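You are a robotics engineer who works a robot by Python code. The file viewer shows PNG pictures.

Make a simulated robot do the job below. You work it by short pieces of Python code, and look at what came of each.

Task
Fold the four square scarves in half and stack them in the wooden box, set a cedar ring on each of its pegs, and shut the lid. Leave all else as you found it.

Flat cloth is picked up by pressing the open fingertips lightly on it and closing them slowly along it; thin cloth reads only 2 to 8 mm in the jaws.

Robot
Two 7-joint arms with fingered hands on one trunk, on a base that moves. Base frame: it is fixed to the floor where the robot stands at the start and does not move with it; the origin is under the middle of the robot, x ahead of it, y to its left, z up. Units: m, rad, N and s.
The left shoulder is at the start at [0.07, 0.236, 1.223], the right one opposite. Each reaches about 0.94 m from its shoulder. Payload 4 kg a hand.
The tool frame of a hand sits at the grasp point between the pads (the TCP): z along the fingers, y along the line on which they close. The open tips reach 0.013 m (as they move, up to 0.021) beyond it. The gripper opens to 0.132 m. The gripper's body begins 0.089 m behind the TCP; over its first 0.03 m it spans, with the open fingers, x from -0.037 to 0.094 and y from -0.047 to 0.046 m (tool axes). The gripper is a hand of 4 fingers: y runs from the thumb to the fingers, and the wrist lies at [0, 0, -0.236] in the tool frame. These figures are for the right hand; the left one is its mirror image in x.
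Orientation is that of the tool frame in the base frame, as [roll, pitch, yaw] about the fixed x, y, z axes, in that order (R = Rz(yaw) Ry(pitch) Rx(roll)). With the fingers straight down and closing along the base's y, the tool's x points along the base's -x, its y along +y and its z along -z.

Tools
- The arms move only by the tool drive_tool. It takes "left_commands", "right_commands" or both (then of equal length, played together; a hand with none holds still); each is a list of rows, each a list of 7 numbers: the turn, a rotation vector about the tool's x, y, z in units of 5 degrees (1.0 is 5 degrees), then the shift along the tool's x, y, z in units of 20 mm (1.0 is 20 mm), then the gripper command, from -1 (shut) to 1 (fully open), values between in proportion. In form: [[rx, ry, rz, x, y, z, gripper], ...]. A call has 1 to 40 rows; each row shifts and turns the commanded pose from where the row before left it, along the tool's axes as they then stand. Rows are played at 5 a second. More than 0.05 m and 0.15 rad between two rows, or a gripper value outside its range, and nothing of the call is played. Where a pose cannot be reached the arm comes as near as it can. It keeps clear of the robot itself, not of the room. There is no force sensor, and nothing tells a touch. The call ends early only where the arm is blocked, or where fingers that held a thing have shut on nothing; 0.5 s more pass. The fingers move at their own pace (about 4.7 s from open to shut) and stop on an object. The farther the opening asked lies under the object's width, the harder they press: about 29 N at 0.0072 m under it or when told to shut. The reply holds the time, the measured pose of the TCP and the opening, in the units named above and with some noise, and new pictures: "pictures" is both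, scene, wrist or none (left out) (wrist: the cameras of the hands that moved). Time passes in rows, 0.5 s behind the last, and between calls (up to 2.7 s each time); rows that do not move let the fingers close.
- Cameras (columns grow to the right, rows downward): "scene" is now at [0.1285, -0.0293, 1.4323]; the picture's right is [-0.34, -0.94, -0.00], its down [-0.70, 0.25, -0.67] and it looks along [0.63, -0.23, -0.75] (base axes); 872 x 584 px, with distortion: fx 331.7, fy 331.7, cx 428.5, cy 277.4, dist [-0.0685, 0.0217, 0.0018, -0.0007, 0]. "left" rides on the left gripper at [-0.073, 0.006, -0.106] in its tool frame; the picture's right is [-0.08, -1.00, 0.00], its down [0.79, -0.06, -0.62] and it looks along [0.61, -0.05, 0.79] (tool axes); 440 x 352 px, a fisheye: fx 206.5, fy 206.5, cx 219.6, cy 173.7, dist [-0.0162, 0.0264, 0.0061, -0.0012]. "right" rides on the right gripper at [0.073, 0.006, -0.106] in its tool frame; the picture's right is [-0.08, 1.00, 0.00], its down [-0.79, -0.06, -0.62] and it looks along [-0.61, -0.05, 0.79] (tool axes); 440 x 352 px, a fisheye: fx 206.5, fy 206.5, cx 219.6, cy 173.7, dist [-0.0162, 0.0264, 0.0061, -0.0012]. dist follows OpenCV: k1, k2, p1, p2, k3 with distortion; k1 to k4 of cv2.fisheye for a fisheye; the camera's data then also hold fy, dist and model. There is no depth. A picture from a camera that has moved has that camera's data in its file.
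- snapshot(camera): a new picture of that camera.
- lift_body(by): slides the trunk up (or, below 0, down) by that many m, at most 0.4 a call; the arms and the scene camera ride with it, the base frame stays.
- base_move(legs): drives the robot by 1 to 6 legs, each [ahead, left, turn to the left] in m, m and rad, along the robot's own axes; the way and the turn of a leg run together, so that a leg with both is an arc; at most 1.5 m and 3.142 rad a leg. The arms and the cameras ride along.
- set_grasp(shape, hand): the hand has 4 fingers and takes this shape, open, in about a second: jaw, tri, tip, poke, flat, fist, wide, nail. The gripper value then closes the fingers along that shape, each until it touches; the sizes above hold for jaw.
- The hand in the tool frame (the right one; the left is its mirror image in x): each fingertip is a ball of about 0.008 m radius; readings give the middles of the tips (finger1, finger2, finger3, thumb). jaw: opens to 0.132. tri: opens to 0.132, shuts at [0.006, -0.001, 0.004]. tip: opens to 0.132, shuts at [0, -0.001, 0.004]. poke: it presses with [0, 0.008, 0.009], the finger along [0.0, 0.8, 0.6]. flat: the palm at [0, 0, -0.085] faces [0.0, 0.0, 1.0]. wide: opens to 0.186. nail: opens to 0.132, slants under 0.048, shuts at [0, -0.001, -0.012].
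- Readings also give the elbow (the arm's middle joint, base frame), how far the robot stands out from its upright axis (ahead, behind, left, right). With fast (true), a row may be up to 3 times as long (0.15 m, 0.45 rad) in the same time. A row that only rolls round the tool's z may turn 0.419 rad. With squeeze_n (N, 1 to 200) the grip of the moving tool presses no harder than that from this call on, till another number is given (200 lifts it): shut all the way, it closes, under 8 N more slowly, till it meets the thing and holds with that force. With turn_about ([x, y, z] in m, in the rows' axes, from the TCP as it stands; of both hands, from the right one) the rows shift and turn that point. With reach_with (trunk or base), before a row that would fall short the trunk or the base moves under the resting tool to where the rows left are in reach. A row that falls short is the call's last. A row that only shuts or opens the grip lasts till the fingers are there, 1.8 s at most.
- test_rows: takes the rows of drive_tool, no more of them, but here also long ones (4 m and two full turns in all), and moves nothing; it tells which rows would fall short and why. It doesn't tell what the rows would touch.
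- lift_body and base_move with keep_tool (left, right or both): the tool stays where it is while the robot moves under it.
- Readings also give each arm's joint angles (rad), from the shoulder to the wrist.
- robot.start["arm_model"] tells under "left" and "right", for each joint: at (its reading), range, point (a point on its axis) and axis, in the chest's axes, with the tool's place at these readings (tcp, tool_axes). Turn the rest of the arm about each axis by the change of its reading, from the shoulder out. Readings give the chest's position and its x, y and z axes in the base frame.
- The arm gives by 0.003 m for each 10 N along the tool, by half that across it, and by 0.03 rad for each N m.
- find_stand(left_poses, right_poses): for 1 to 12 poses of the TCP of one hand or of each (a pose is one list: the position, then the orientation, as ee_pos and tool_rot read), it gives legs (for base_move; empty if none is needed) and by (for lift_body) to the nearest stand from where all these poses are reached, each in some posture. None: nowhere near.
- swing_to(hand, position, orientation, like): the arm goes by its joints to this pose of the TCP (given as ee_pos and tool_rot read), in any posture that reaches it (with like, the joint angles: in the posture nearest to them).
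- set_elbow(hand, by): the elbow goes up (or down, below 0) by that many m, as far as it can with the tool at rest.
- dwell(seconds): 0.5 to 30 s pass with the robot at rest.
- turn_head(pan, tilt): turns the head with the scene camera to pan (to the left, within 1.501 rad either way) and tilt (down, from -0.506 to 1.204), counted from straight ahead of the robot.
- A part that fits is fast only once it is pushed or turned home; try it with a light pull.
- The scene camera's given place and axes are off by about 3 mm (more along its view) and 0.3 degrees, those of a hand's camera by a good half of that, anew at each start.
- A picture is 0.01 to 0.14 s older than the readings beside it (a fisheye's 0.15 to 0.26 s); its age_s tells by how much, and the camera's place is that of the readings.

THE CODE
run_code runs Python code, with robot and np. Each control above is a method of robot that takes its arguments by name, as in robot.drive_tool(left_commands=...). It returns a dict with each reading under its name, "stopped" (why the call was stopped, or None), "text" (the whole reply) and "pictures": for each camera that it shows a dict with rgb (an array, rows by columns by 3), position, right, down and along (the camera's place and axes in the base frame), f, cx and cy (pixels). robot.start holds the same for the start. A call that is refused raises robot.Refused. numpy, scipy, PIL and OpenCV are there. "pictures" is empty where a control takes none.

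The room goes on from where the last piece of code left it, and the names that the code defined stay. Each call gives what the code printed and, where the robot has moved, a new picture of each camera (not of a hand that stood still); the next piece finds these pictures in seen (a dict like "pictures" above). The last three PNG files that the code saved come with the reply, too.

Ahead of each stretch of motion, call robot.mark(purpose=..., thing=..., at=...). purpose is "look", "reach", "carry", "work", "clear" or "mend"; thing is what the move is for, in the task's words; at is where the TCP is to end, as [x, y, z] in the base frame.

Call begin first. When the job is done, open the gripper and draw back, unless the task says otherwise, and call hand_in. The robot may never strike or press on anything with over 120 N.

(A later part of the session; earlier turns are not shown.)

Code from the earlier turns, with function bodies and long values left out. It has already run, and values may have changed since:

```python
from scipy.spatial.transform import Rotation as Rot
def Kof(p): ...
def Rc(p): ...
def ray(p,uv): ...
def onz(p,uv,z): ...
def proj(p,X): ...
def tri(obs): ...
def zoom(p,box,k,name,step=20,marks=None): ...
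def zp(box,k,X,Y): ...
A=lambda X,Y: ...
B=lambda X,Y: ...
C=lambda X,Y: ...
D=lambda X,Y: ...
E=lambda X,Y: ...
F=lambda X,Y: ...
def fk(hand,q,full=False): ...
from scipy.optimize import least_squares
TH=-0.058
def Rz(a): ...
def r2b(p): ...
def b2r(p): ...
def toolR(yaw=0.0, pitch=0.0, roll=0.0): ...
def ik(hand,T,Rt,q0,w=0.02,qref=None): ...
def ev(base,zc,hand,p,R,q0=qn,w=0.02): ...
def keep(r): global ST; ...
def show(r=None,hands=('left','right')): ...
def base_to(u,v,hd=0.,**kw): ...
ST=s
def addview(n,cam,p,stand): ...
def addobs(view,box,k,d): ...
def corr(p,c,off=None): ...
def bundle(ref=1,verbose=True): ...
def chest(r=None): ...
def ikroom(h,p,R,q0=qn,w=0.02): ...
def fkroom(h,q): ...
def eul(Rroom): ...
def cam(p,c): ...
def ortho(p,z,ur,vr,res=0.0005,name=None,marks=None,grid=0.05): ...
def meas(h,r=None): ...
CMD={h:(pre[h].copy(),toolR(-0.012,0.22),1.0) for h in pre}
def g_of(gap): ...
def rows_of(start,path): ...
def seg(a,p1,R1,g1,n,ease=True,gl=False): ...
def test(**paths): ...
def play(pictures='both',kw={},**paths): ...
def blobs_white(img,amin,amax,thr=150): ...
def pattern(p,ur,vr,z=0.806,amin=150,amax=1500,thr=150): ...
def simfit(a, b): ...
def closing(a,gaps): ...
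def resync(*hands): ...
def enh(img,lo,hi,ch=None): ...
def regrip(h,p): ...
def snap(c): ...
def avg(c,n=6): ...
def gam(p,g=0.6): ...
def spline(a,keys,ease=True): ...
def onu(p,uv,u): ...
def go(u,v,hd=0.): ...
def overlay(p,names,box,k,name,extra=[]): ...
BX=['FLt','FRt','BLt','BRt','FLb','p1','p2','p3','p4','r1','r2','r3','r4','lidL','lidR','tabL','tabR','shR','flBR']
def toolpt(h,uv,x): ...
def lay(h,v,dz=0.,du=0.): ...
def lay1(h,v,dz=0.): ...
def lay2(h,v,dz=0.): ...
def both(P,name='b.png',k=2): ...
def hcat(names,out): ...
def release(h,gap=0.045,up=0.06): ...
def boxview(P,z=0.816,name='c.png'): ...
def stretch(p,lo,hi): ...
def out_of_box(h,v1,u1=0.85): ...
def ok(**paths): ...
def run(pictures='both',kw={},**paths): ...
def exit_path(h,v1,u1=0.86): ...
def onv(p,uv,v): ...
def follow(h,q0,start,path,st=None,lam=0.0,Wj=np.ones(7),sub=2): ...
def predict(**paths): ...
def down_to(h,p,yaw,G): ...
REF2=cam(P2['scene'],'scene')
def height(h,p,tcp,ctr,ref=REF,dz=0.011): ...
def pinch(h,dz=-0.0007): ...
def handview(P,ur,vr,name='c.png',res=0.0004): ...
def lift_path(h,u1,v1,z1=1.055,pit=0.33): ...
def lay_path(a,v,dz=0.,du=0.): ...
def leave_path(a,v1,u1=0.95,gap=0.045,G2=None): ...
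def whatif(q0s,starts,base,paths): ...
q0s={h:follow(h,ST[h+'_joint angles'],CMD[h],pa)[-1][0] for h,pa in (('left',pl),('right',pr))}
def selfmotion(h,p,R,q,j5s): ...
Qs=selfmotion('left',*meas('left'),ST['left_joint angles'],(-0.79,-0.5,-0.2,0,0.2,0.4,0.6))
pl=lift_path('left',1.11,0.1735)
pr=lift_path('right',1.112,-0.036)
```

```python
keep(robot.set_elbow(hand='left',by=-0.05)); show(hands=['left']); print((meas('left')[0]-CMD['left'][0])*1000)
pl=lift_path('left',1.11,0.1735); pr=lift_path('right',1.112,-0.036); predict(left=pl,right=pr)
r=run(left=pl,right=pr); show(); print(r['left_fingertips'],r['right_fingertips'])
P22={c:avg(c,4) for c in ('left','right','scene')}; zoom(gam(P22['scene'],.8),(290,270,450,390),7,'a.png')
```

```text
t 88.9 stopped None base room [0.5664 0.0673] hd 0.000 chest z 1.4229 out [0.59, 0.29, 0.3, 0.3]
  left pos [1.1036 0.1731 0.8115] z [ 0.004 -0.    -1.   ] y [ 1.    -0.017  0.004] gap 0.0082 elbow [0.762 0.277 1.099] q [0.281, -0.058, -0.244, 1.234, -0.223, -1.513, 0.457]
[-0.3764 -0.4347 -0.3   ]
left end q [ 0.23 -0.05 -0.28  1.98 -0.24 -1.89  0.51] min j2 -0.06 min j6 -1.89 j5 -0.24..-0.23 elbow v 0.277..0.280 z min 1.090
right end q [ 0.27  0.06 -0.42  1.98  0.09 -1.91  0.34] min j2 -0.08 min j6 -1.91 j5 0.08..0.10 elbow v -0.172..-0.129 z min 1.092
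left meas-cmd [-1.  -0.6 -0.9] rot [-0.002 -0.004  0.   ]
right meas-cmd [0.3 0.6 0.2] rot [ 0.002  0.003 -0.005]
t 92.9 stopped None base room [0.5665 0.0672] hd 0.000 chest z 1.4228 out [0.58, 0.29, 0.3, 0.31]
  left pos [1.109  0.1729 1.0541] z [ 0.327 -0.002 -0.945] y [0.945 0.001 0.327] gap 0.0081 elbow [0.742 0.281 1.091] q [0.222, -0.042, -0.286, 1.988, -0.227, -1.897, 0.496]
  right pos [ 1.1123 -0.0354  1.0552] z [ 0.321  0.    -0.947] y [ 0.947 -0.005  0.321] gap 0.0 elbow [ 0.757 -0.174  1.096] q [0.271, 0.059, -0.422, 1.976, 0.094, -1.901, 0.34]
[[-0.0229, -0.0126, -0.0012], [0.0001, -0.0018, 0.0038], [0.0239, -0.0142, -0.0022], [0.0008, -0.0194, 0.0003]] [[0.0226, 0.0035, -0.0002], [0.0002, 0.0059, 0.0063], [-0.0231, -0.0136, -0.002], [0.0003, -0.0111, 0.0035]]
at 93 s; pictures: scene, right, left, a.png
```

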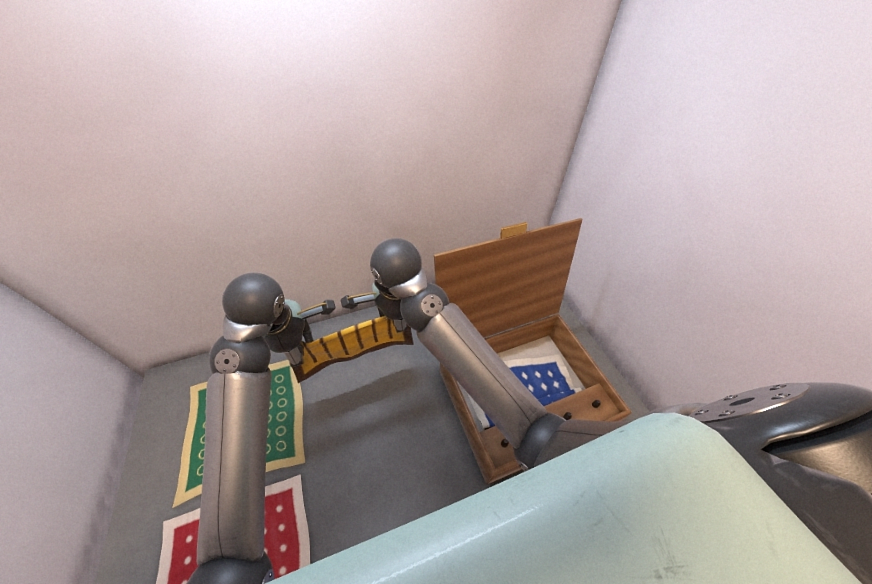

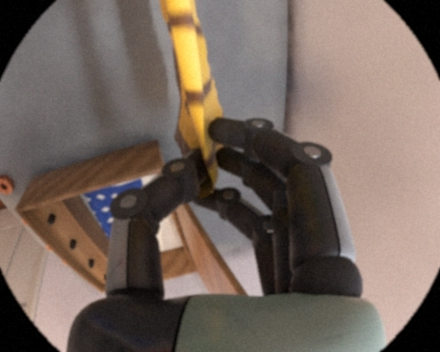

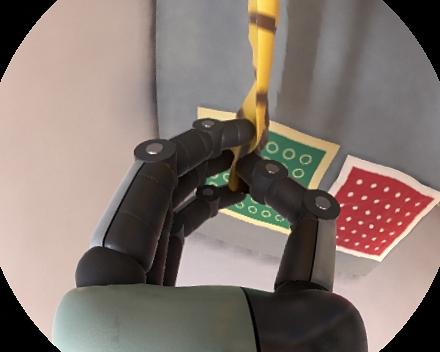

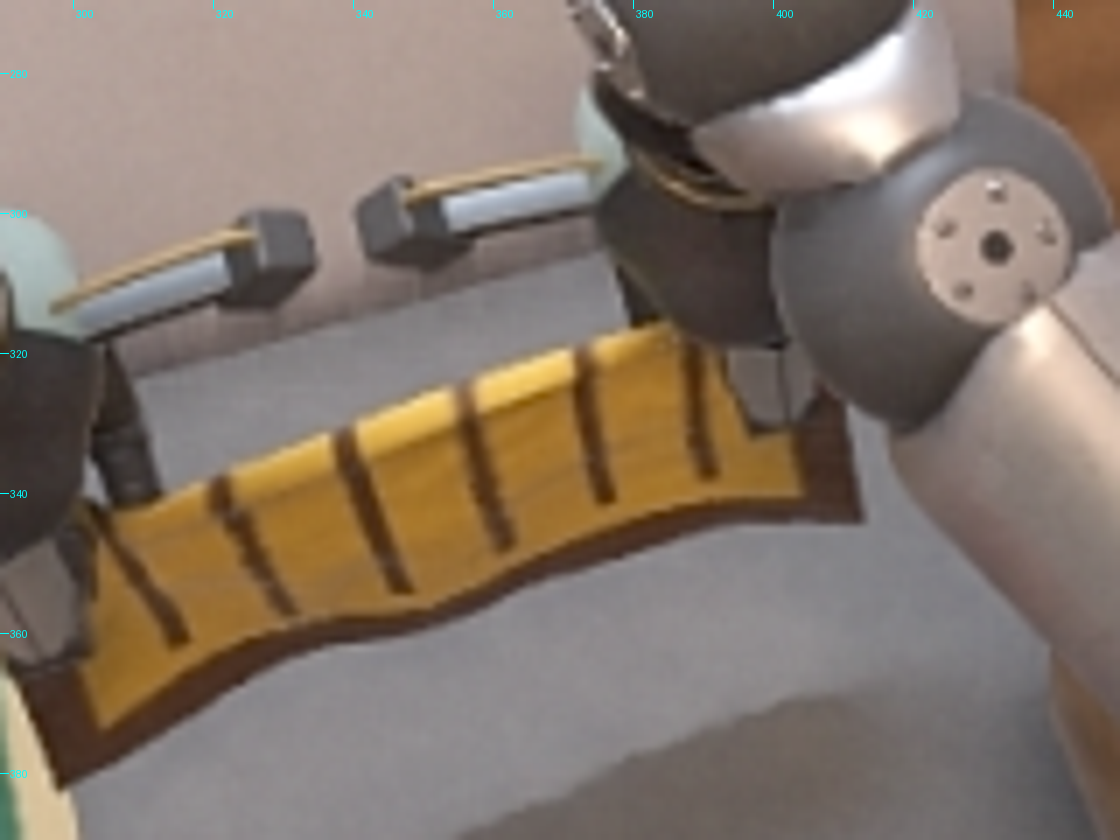

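```python
pS=cam(P22['scene'],'scene'); print([onu(pS,uv,u).round(3) for u in (1.08,1.095) for uv in ((298,382),(352,357),(412.5,344))])
def go_via(pts):
    offs={h:(meas(h)[1].T@(CMD[h][0]-meas(h)[0]),meas(h)[1].T@CMD[h][1]) for h in CMD}
    c=chest()[0]; b=np.array(ST['robot x, y, heading']); cur=np.array([b[0],b[1],0]); hd=b[2]; legs=[]
    for (u,v,h2) in pts:
        t=r2b([u,v,0]); d=Rz(hd).T@(t-cur); a=h2+TH-hd
        if abs(a)<0.008: a=0.
        else: d=Rz(-a/2)@d*(a/2)/np.sin(a/2)
        legs.append([float(d[0]),float(d[1]),float(a)]); cur=t; hd+=a
    r=keep(robot.base_move(legs=legs))
    for h in CMD:
        p,R=meas(h); CMD[h]=(p+R@offs[h][0],R@offs[h][1],CMD[h][2])
    return r
robot.mark(purpose='carry',thing='yellow scarf',at=r2b([0.94,-0.196,0.848]).tolist())
go_via([(0.45,0.035,0),(0.40,-0.195,0)]); show()
P23={c:avg(c,2) for c in ('left','right','scene')}
overlay(cam(P23['scene'],'scene'),BX,(260,190,540,510),3,'a.png')
```

```text
[array([1.08 , 0.201, 0.949]), array([1.08 , 0.075, 0.984]), array([ 1.08 , -0.063,  0.959]), array([1.095, 0.207, 0.922]), array([1.095, 0.076, 0.958]), array([ 1.095, -0.067,  0.933])]
t 96.2 stopped None base room [ 0.4006 -0.1984] hd -0.001 chest z 1.4227 out [0.58, 0.29, 0.3, 0.31]
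  left pos [ 0.9414 -0.0948  1.0541] z [ 0.327  0.001 -0.945] y [0.945 0.002 0.327] gap 0.0081 elbow [0.575 0.013 1.091] q [0.222, -0.042, -0.286, 1.988, -0.227, -1.897, 0.497]
  right pos [ 0.9444 -0.3031  1.0549] z [ 0.319  0.    -0.948] y [ 0.948 -0.005  0.319] gap 0.0 elbow [ 0.591 -0.442  1.096] q [0.271, 0.059, -0.421, 1.976, 0.094, -1.901, 0.34]
at 96 s; pictures: scene, right, left, a.png
```

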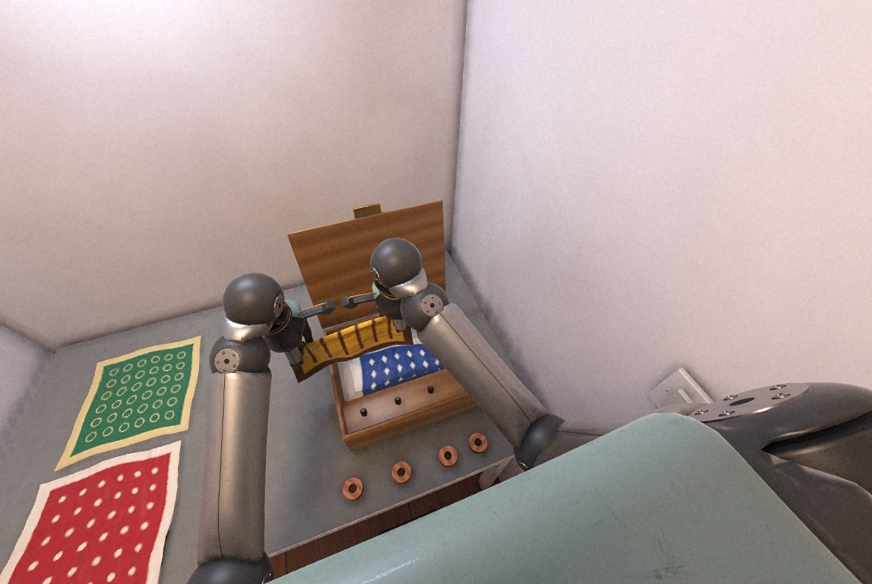

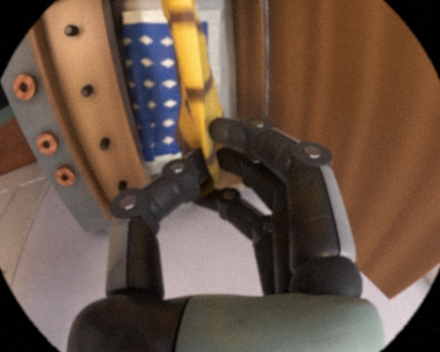

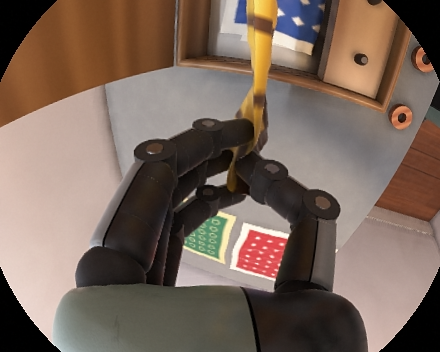

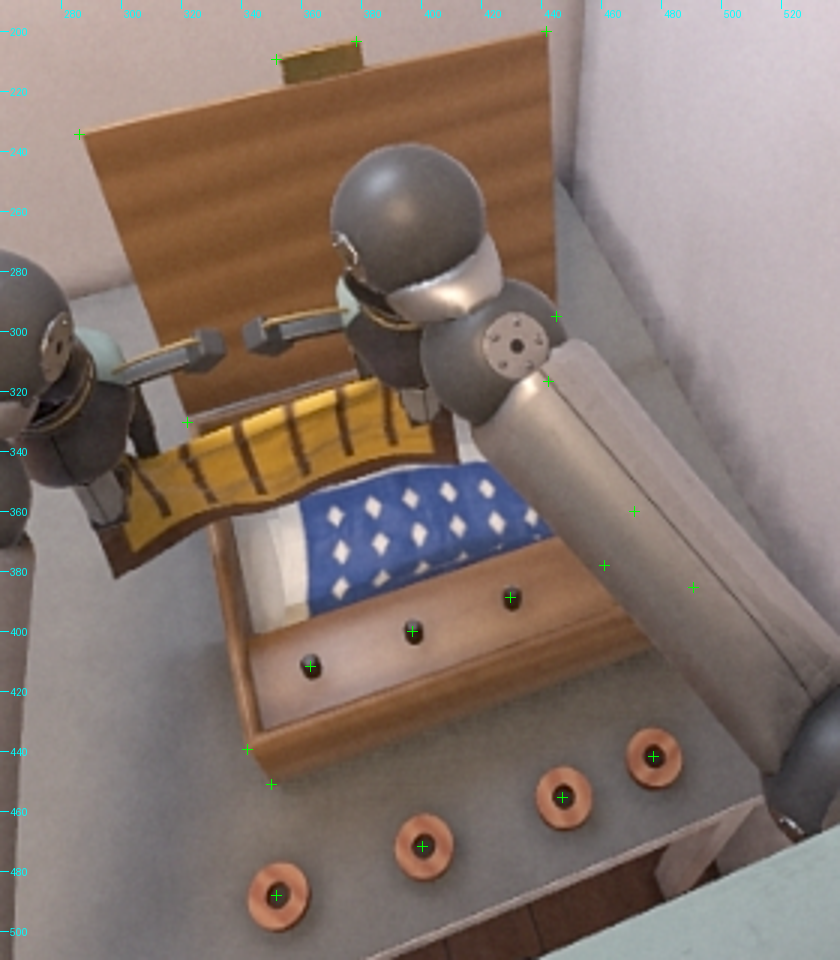

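```python
pl=lay_path(CMD['left'],-0.198,0.008); pr=lay_path(CMD['right'],-0.407,0.008)
predict(left=pl+leave_path(pl[-1],-0.16),right=pr+leave_path(pr[-1],-0.37))
r=run(left=pl,right=pr); show()
P24={c:avg(c,4) for c in ('left','right','scene')}; both(P24); boxview(P24,0.822)
```

```text
left end q [ 0.26 -0.04 -0.44  1.76 -0.31 -1.74  0.74] min j2 -0.14 min j6 -1.88 j5 -0.31..-0.13 elbow v -0.022..0.040 z min 1.095
right end q [ 0.15  0.05 -0.23  1.9   0.09 -1.75  0.15] min j2 -0.01 min j6 -1.88 j5 0.06..0.09 elbow v -0.446..-0.428 z min 1.081
left meas-cmd [-1.  -1.2 -0.4] rot [ 0.    -0.007  0.002]
right meas-cmd [ 0.4  1.7 -0. ] rot [ 0.005  0.005 -0.001]
t 102.7 stopped None base room [ 0.4006 -0.1983] hd -0.001 chest z 1.4227 out [0.59, 0.29, 0.3, 0.3]
  left pos [ 0.935  -0.1992  0.8496] z [ 0.047  0.    -0.999] y [0.999 0.002 0.047] gap 0.0077 elbow [ 0.609 -0.023  1.109] q [0.337, -0.136, -0.443, 1.237, -0.246, -1.553, 0.71]
  right pos [ 0.9364 -0.4053  0.85  ] z [ 0.035  0.005 -0.999] y [ 0.999 -0.001  0.035] gap 0.0 elbow [ 0.566 -0.427  1.088] q [0.188, -0.012, -0.07, 1.47, 0.056, -1.621, 0.016]
at 103 s; pictures: scene, right, left, b.png, c.png
```

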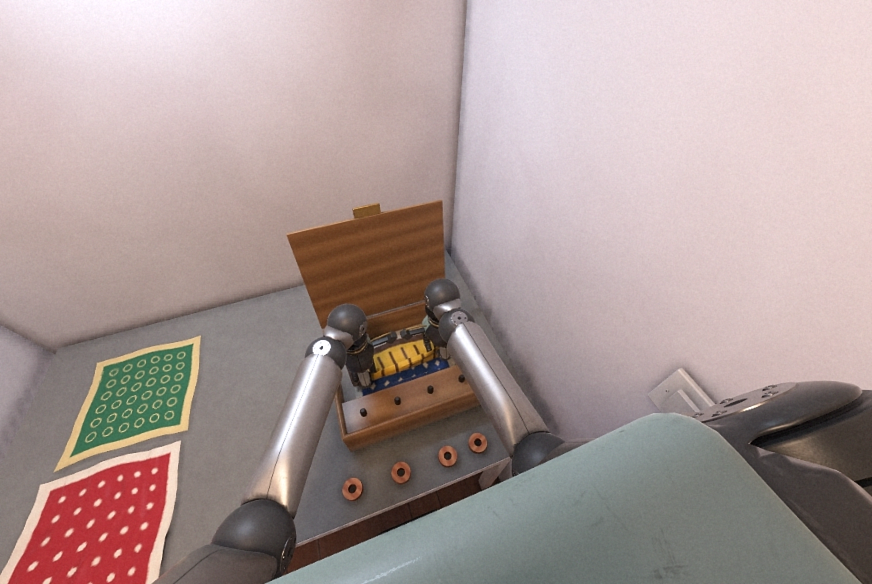

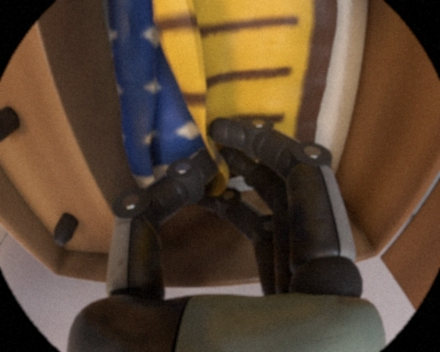

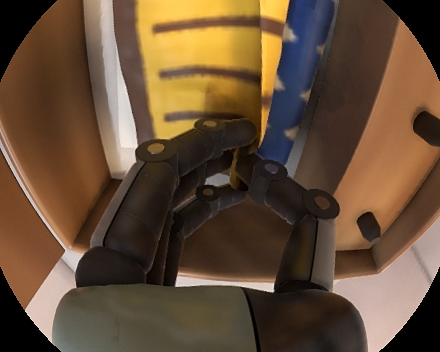

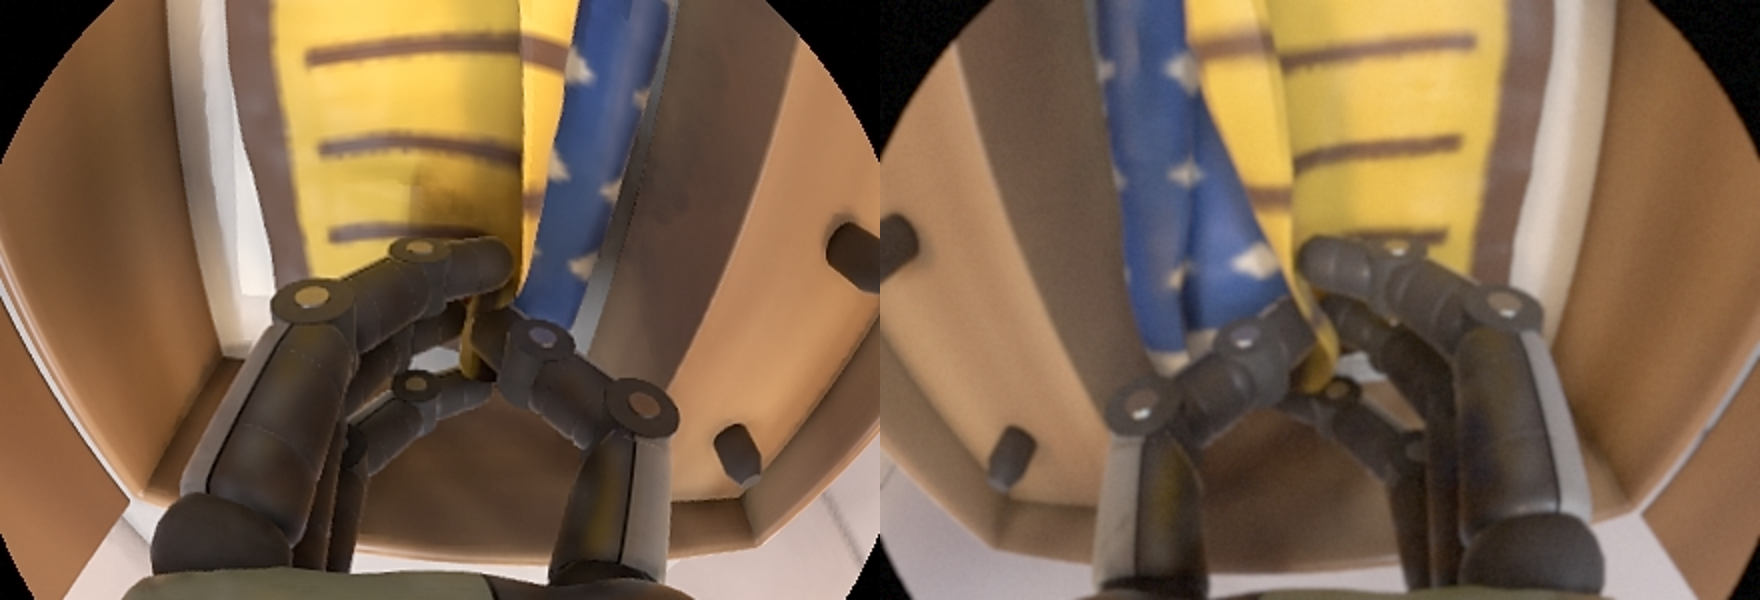

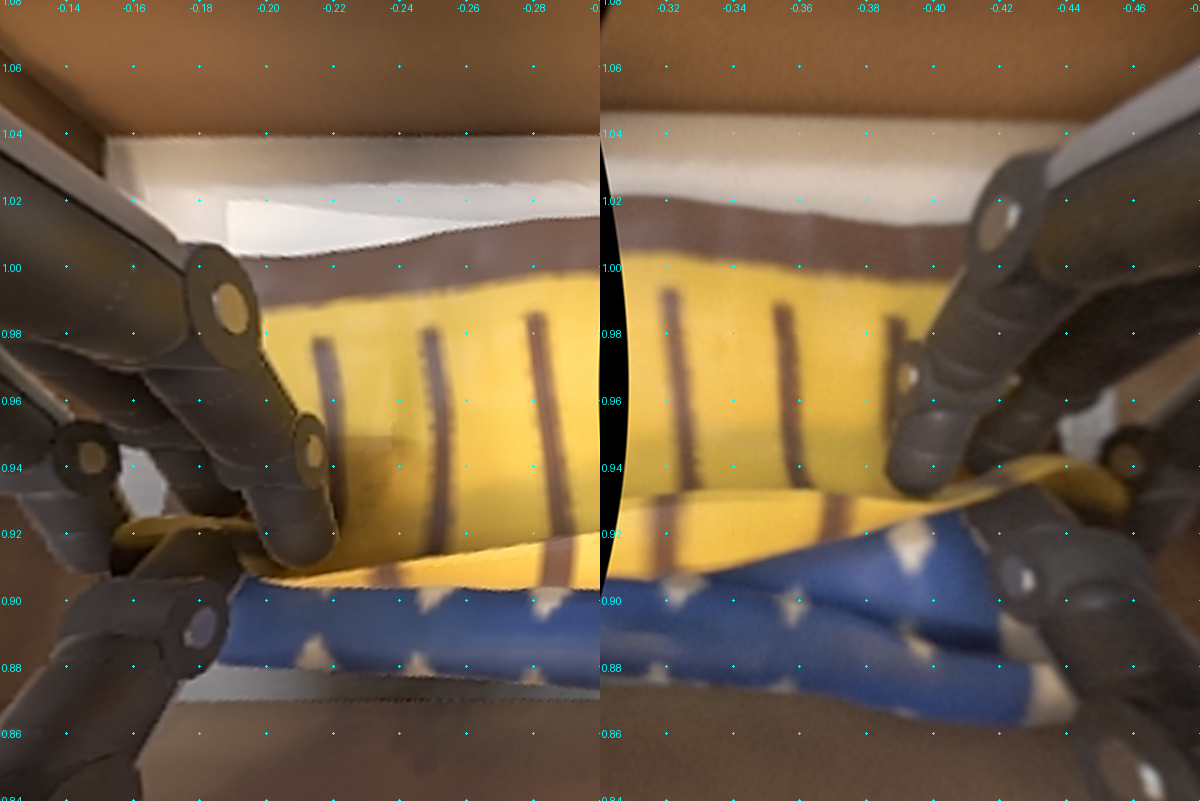

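```python
robot.mark(purpose='clear',thing='yellow scarf',at=r2b([0.946,-0.194,0.945]).tolist())
def leave1(a,gap=0.045):
    p=a[0]; G=g_of(gap); b=closing(a,[gap]); return b+spline(b[-1],[(6,p+[0.004,0,0.045],toolR(0,0.12),G),(4,[p[0]+0.01,p[1]+0.004,0.945],toolR(0,0.26),g_of(0.10))])
r=run(left=leave1(CMD['left']),right=leave1(CMD['right'])); show()
P25={c:avg(c,4) for c in ('left','right','scene')}; both(P25); boxview(P25,0.822)
```

```text
left meas-cmd [-0.4 -0.9 -0.5] rot [-0.002  0.001  0.   ]
right meas-cmd [ 0.5  1.3 -0.3] rot [ 0.005  0.005 -0.001]
t 106.3 stopped None base room [ 0.4006 -0.1983] hd -0.001 chest z 1.4227 out [0.62, 0.29, 0.3, 0.3]
  left pos [ 0.9456 -0.1949  0.9445] z [ 0.256 -0.002 -0.967] y [0.967 0.001 0.256] gap 0.0992 elbow [0.595 0.006 1.099] q [0.29, -0.042, -0.545, 1.609, -0.229, -1.656, 0.773]
  right pos [ 0.9465 -0.4017  0.9447] z [ 0.252  0.005 -0.968] y [ 0.968 -0.002  0.252] gap 0.0978 elbow [ 0.538 -0.436  1.081] q [0.108, 0.019, -0.11, 1.819, 0.068, -1.665, 0.047]
at 106 s; pictures: scene, right, left, b.png, c.png
```

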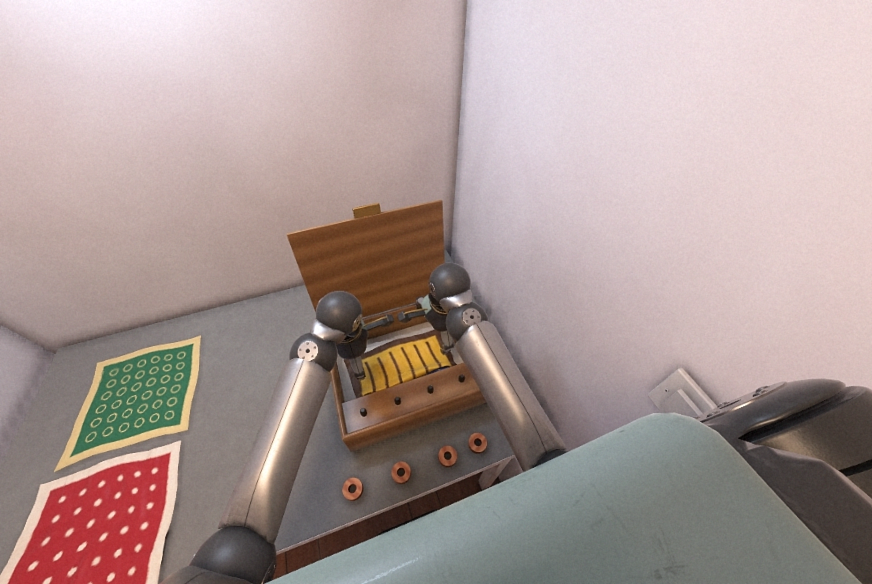

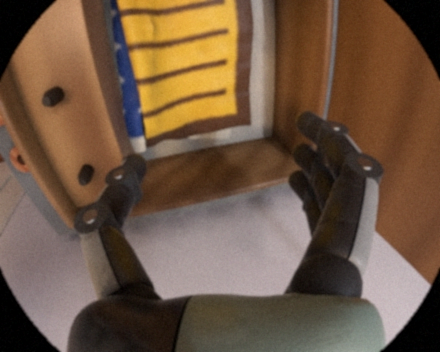

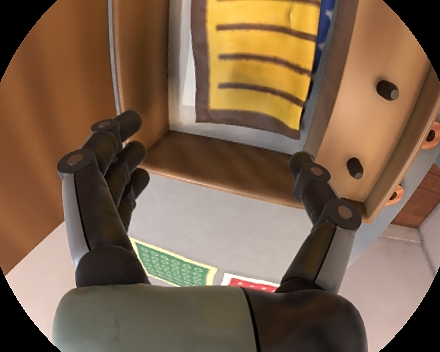

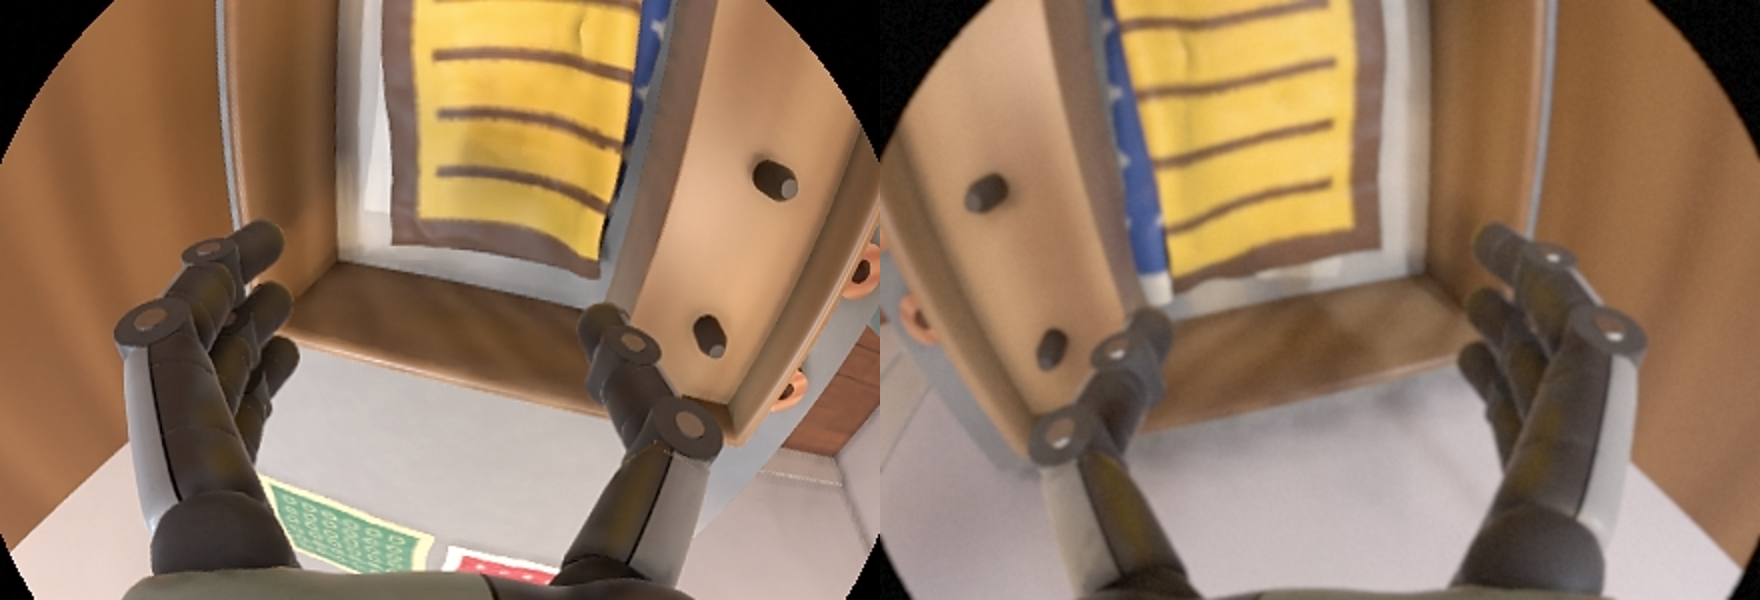

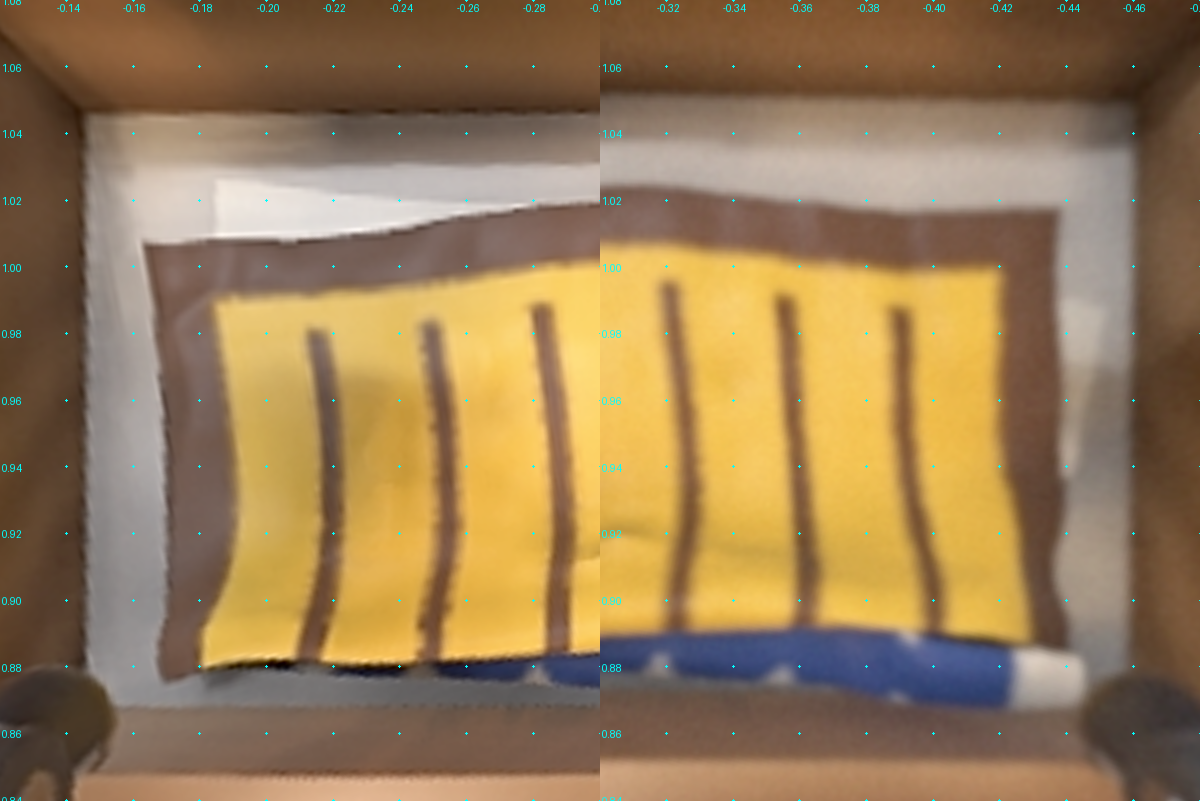

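```python
robot.mark(purpose='reach',thing='red scarf',at=r2b([0.80,0.50,0.811]).tolist())
G=g_of(0.10)
pl=seg(CMD['left'],[0.92,-0.15,0.985],toolR(0,0.3),G,5); pr=seg(CMD['right'],[0.92,-0.36,0.985],toolR(0,0.3),G,5); predict(left=pl,right=pr)
run(left=pl,right=pr,pictures='none')
go_via([(0.32,0.295,0)]); show()
P26={c:avg(c,4) for c in ('left','right','scene')}
ortho(cam(P26['scene'],'scene'),0.805,(0.62,0.98),(0.21,0.59),0.0004,'t3.png')
ortho(cam(P26['left'],'left'),0.803,(0.62,0.98),(0.21,0.59),0.0004,'t1.png')
hcat(['t1.png','t3.png'],'c.png')
```

```text
left end q [ 0.18  0.   -0.47  1.86 -0.25 -1.76  0.71] min j2 -0.03 min j6 -1.76 j5 -0.25..-0.23 elbow v 0.011..0.026 z min 1.086
right end q [ 0.08  0.07 -0.27  1.98  0.09 -1.75  0.19] min j2 0.03 min j6 -1.75 j5 0.07..0.09 elbow v -0.450..-0.438 z min 1.080
left meas-cmd [-1.   0.6 -1.3] rot [-0.002  0.001 -0.002]
right meas-cmd [ 0.   1.3 -0.4] rot [ 0.002  0.008 -0.003]
t 111.2 stopped None base room [0.315 0.293] hd 0.002 chest z 1.4226 out [0.59, 0.29, 0.3, 0.32]
  left pos [0.8352 0.3419 0.9841] z [ 0.301 -0.003 -0.954] y [ 0.954 -0.001  0.301] gap 0.0997 elbow [0.474 0.514 1.086] q [0.176, -0.003, -0.445, 1.862, -0.312, -1.752, 0.747]
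  right pos [0.8365 0.1335 0.9852] z [ 0.292  0.001 -0.956] y [ 0.956 -0.003  0.292] gap 0.0994 elbow [0.444 0.039 1.08 ] q [0.08, 0.079, -0.274, 1.981, 0.094, -1.749, 0.195]
at 111 s; pictures: scene, right, left, c.png
```

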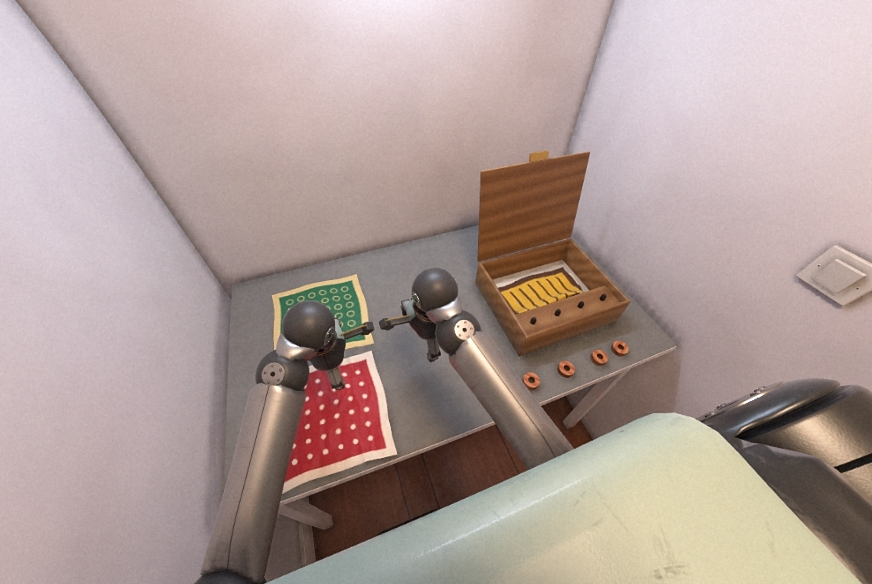

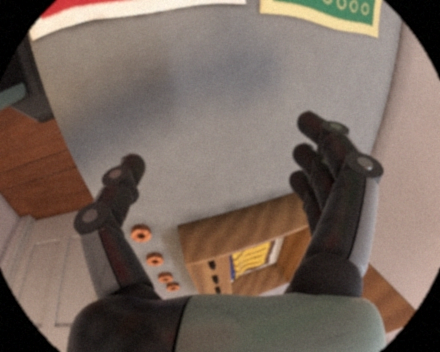

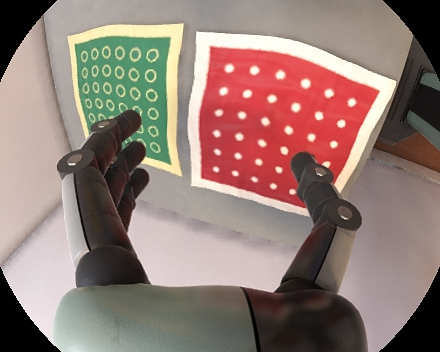

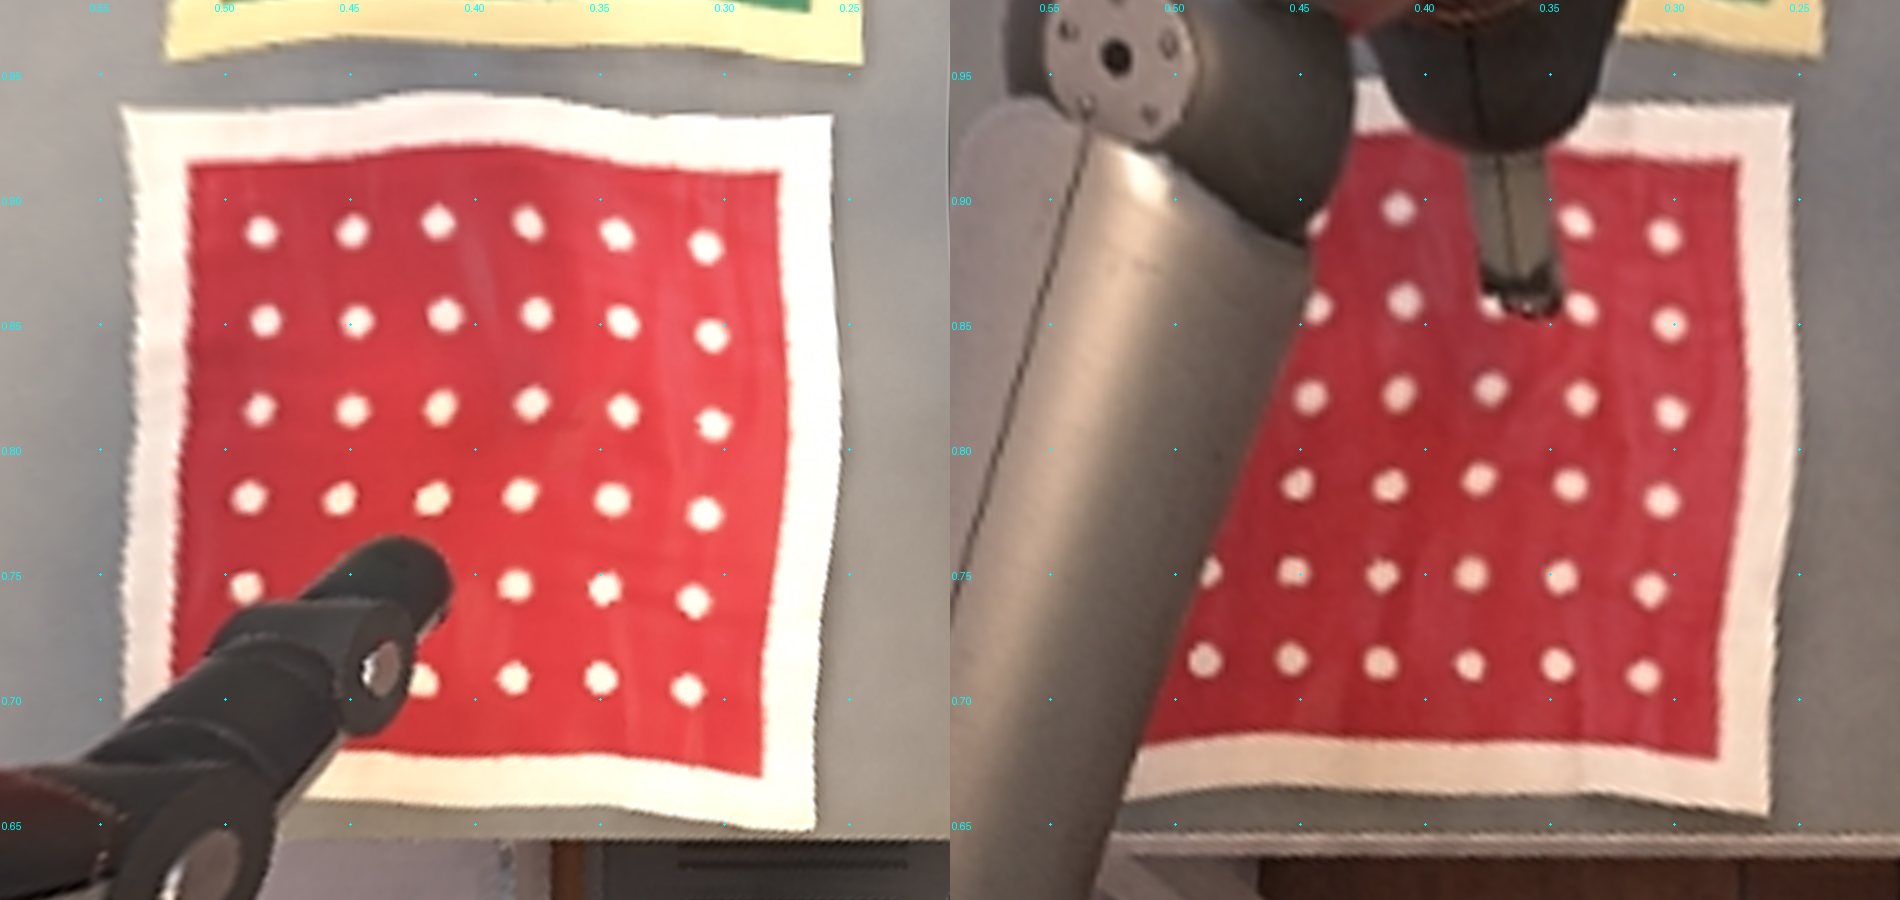

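```python
def down_to2(h,p,yaw,G,n=10):
    p=np.array(p,float)
    return spline(CMD[h],[(n,p+[0.0,-0.004,0.06],toolR(yaw,0.06),G),(3,p+[0,0,0.015],toolR(yaw,0.004),G),(3,p,None,G)])
pl=down_to2('left',[0.801,0.5035,0.8105],-0.025,G); pr=down_to2('right',[0.8025,0.295,0.8147],-0.025,G)
predict(left=pl,right=pr)
r=run(left=pl,right=pr); show(); print(r['left_fingertips'],r['right_fingertips'])
P27={c:avg(c,4) for c in ('left','right')}
for h in ('left','right'): print(h,height(h,P27[h],meas(h)[0],0.797,REF2))
```

```text
left end q [ 0.07 -0.    0.01  1.49 -0.36 -1.57  0.32] min j2 -0.06 min j6 -1.76 j5 -0.38..-0.32 elbow v 0.508..0.531 z min 1.077
right end q [ 0.23 -0.14 -0.52  1.27  0.12 -1.54  0.44] min j2 -0.14 min j6 -1.77 j5 0.10..0.14 elbow v 0.042..0.123 z min 1.081
left meas-cmd [-0.6  0.   1.4] rot [-0.005 -0.003 -0.003]
right meas-cmd [-1.   1.7  1.1] rot [ 0.     0.004 -0.006]
t 115.4 stopped None base room [0.3149 0.2929] hd 0.002 chest z 1.4227 out [0.56, 0.29, 0.29, 0.3]
  left pos [0.8004 0.5035 0.8119] z [ 0.007 -0.005 -1.   ] y [ 1.    -0.028  0.008] gap 0.0996 elbow [0.442 0.528 1.079] q [0.073, -0.002, 0.005, 1.503, -0.333, -1.566, 0.3]
  right pos [0.8015 0.2967 0.8158] z [ 0. -0. -1.] y [ 1.    -0.031  0.   ] gap 0.0994 elbow [0.49  0.118 1.096] q [0.23, -0.131, -0.51, 1.276, 0.007, -1.538, 0.548]
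[[-0.023, 0.0573, 0.0049], [0.0007, 0.0579, 0.0046], [0.0231, 0.0574, 0.0054], [0.0, -0.061, 0.0032]] [[0.0231, 0.0576, 0.0053], [0.0, 0.0573, 0.0051], [-0.0237, 0.0578, 0.0054], [-0.0003, -0.0597, 0.0037]]
left {'cc': 0.94, 'depth': 0.0071, 'du': -0.0048, 'dv': 0.0046}
right {'cc': 0.84, 'depth': 0.0106, 'du': 0.0016, 'dv': 0.0009}
at 115 s; pictures: scene, right, left
```

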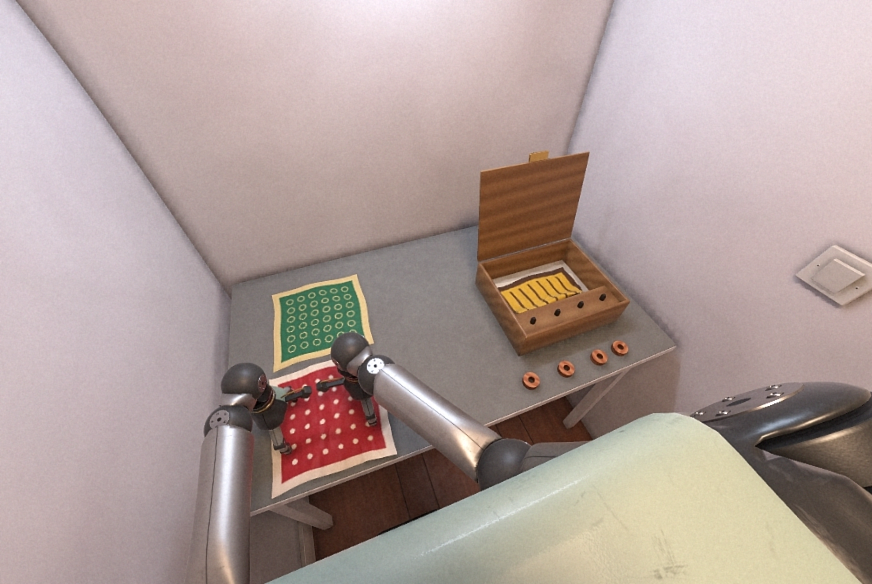

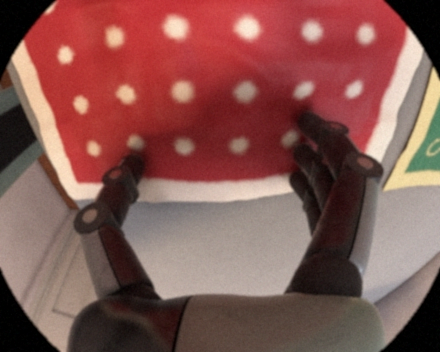

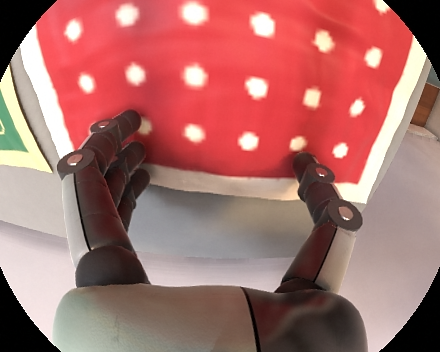

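```python
robot.mark(purpose='work',thing='red scarf',at=r2b([0.801,0.5035,0.812]).tolist())
def pinch2(h,up=0.001):
    a=closing(CMD[h],[0]); a+=seg(a[-1],CMD[h][0]+[0,0,up],None,-1,4,ease=False); return a+closing(a[-1],[0])
r=play(left=pinch2('left'),right=pinch2('right')); show(); print(r['left_fingertips'],r['right_fingertips'])
P28={c:avg(c,4) for c in ('left','right','scene')}; both(P28); handview(P28,(0.64,0.95),(0.21,0.59))
```

```text
left meas-cmd [-2.   0.3  1.8] rot [-0.002  0.008 -0.003]
right meas-cmd [-2.5  1.8  1.4] rot [ 0.     0.008 -0.006]
t 121.9 stopped None base room [0.3149 0.2929] hd 0.002 chest z 1.4229 out [0.55, 0.29, 0.29, 0.3]
  left pos [0.799  0.5038 0.8133] z [-0.004 -0.002 -1.   ] y [ 1.    -0.028 -0.004] gap 0.0344 elbow [0.444 0.528 1.079] q [0.08, -0.003, 0.005, 1.496, -0.332, -1.58, 0.298]
  right pos [0.8    0.2968 0.8171] z [-0.004  0.    -1.   ] y [ 1.    -0.031 -0.004] gap 0.0 elbow [0.49  0.118 1.096] q [0.229, -0.131, -0.508, 1.278, 0.007, -1.545, 0.546]
[[-0.023, 0.0306, 0.0049], [0.0005, 0.0295, 0.0049], [0.0233, 0.0276, 0.0046], [0.0001, -0.0248, 0.0038]] [[0.0227, 0.0092, 0.0015], [0.0, 0.0097, 0.0057], [-0.0226, -0.0099, -0.0007], [0.0004, -0.0062, 0.0032]]
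at 122 s; pictures: scene, right, left, b.png, c.png
```

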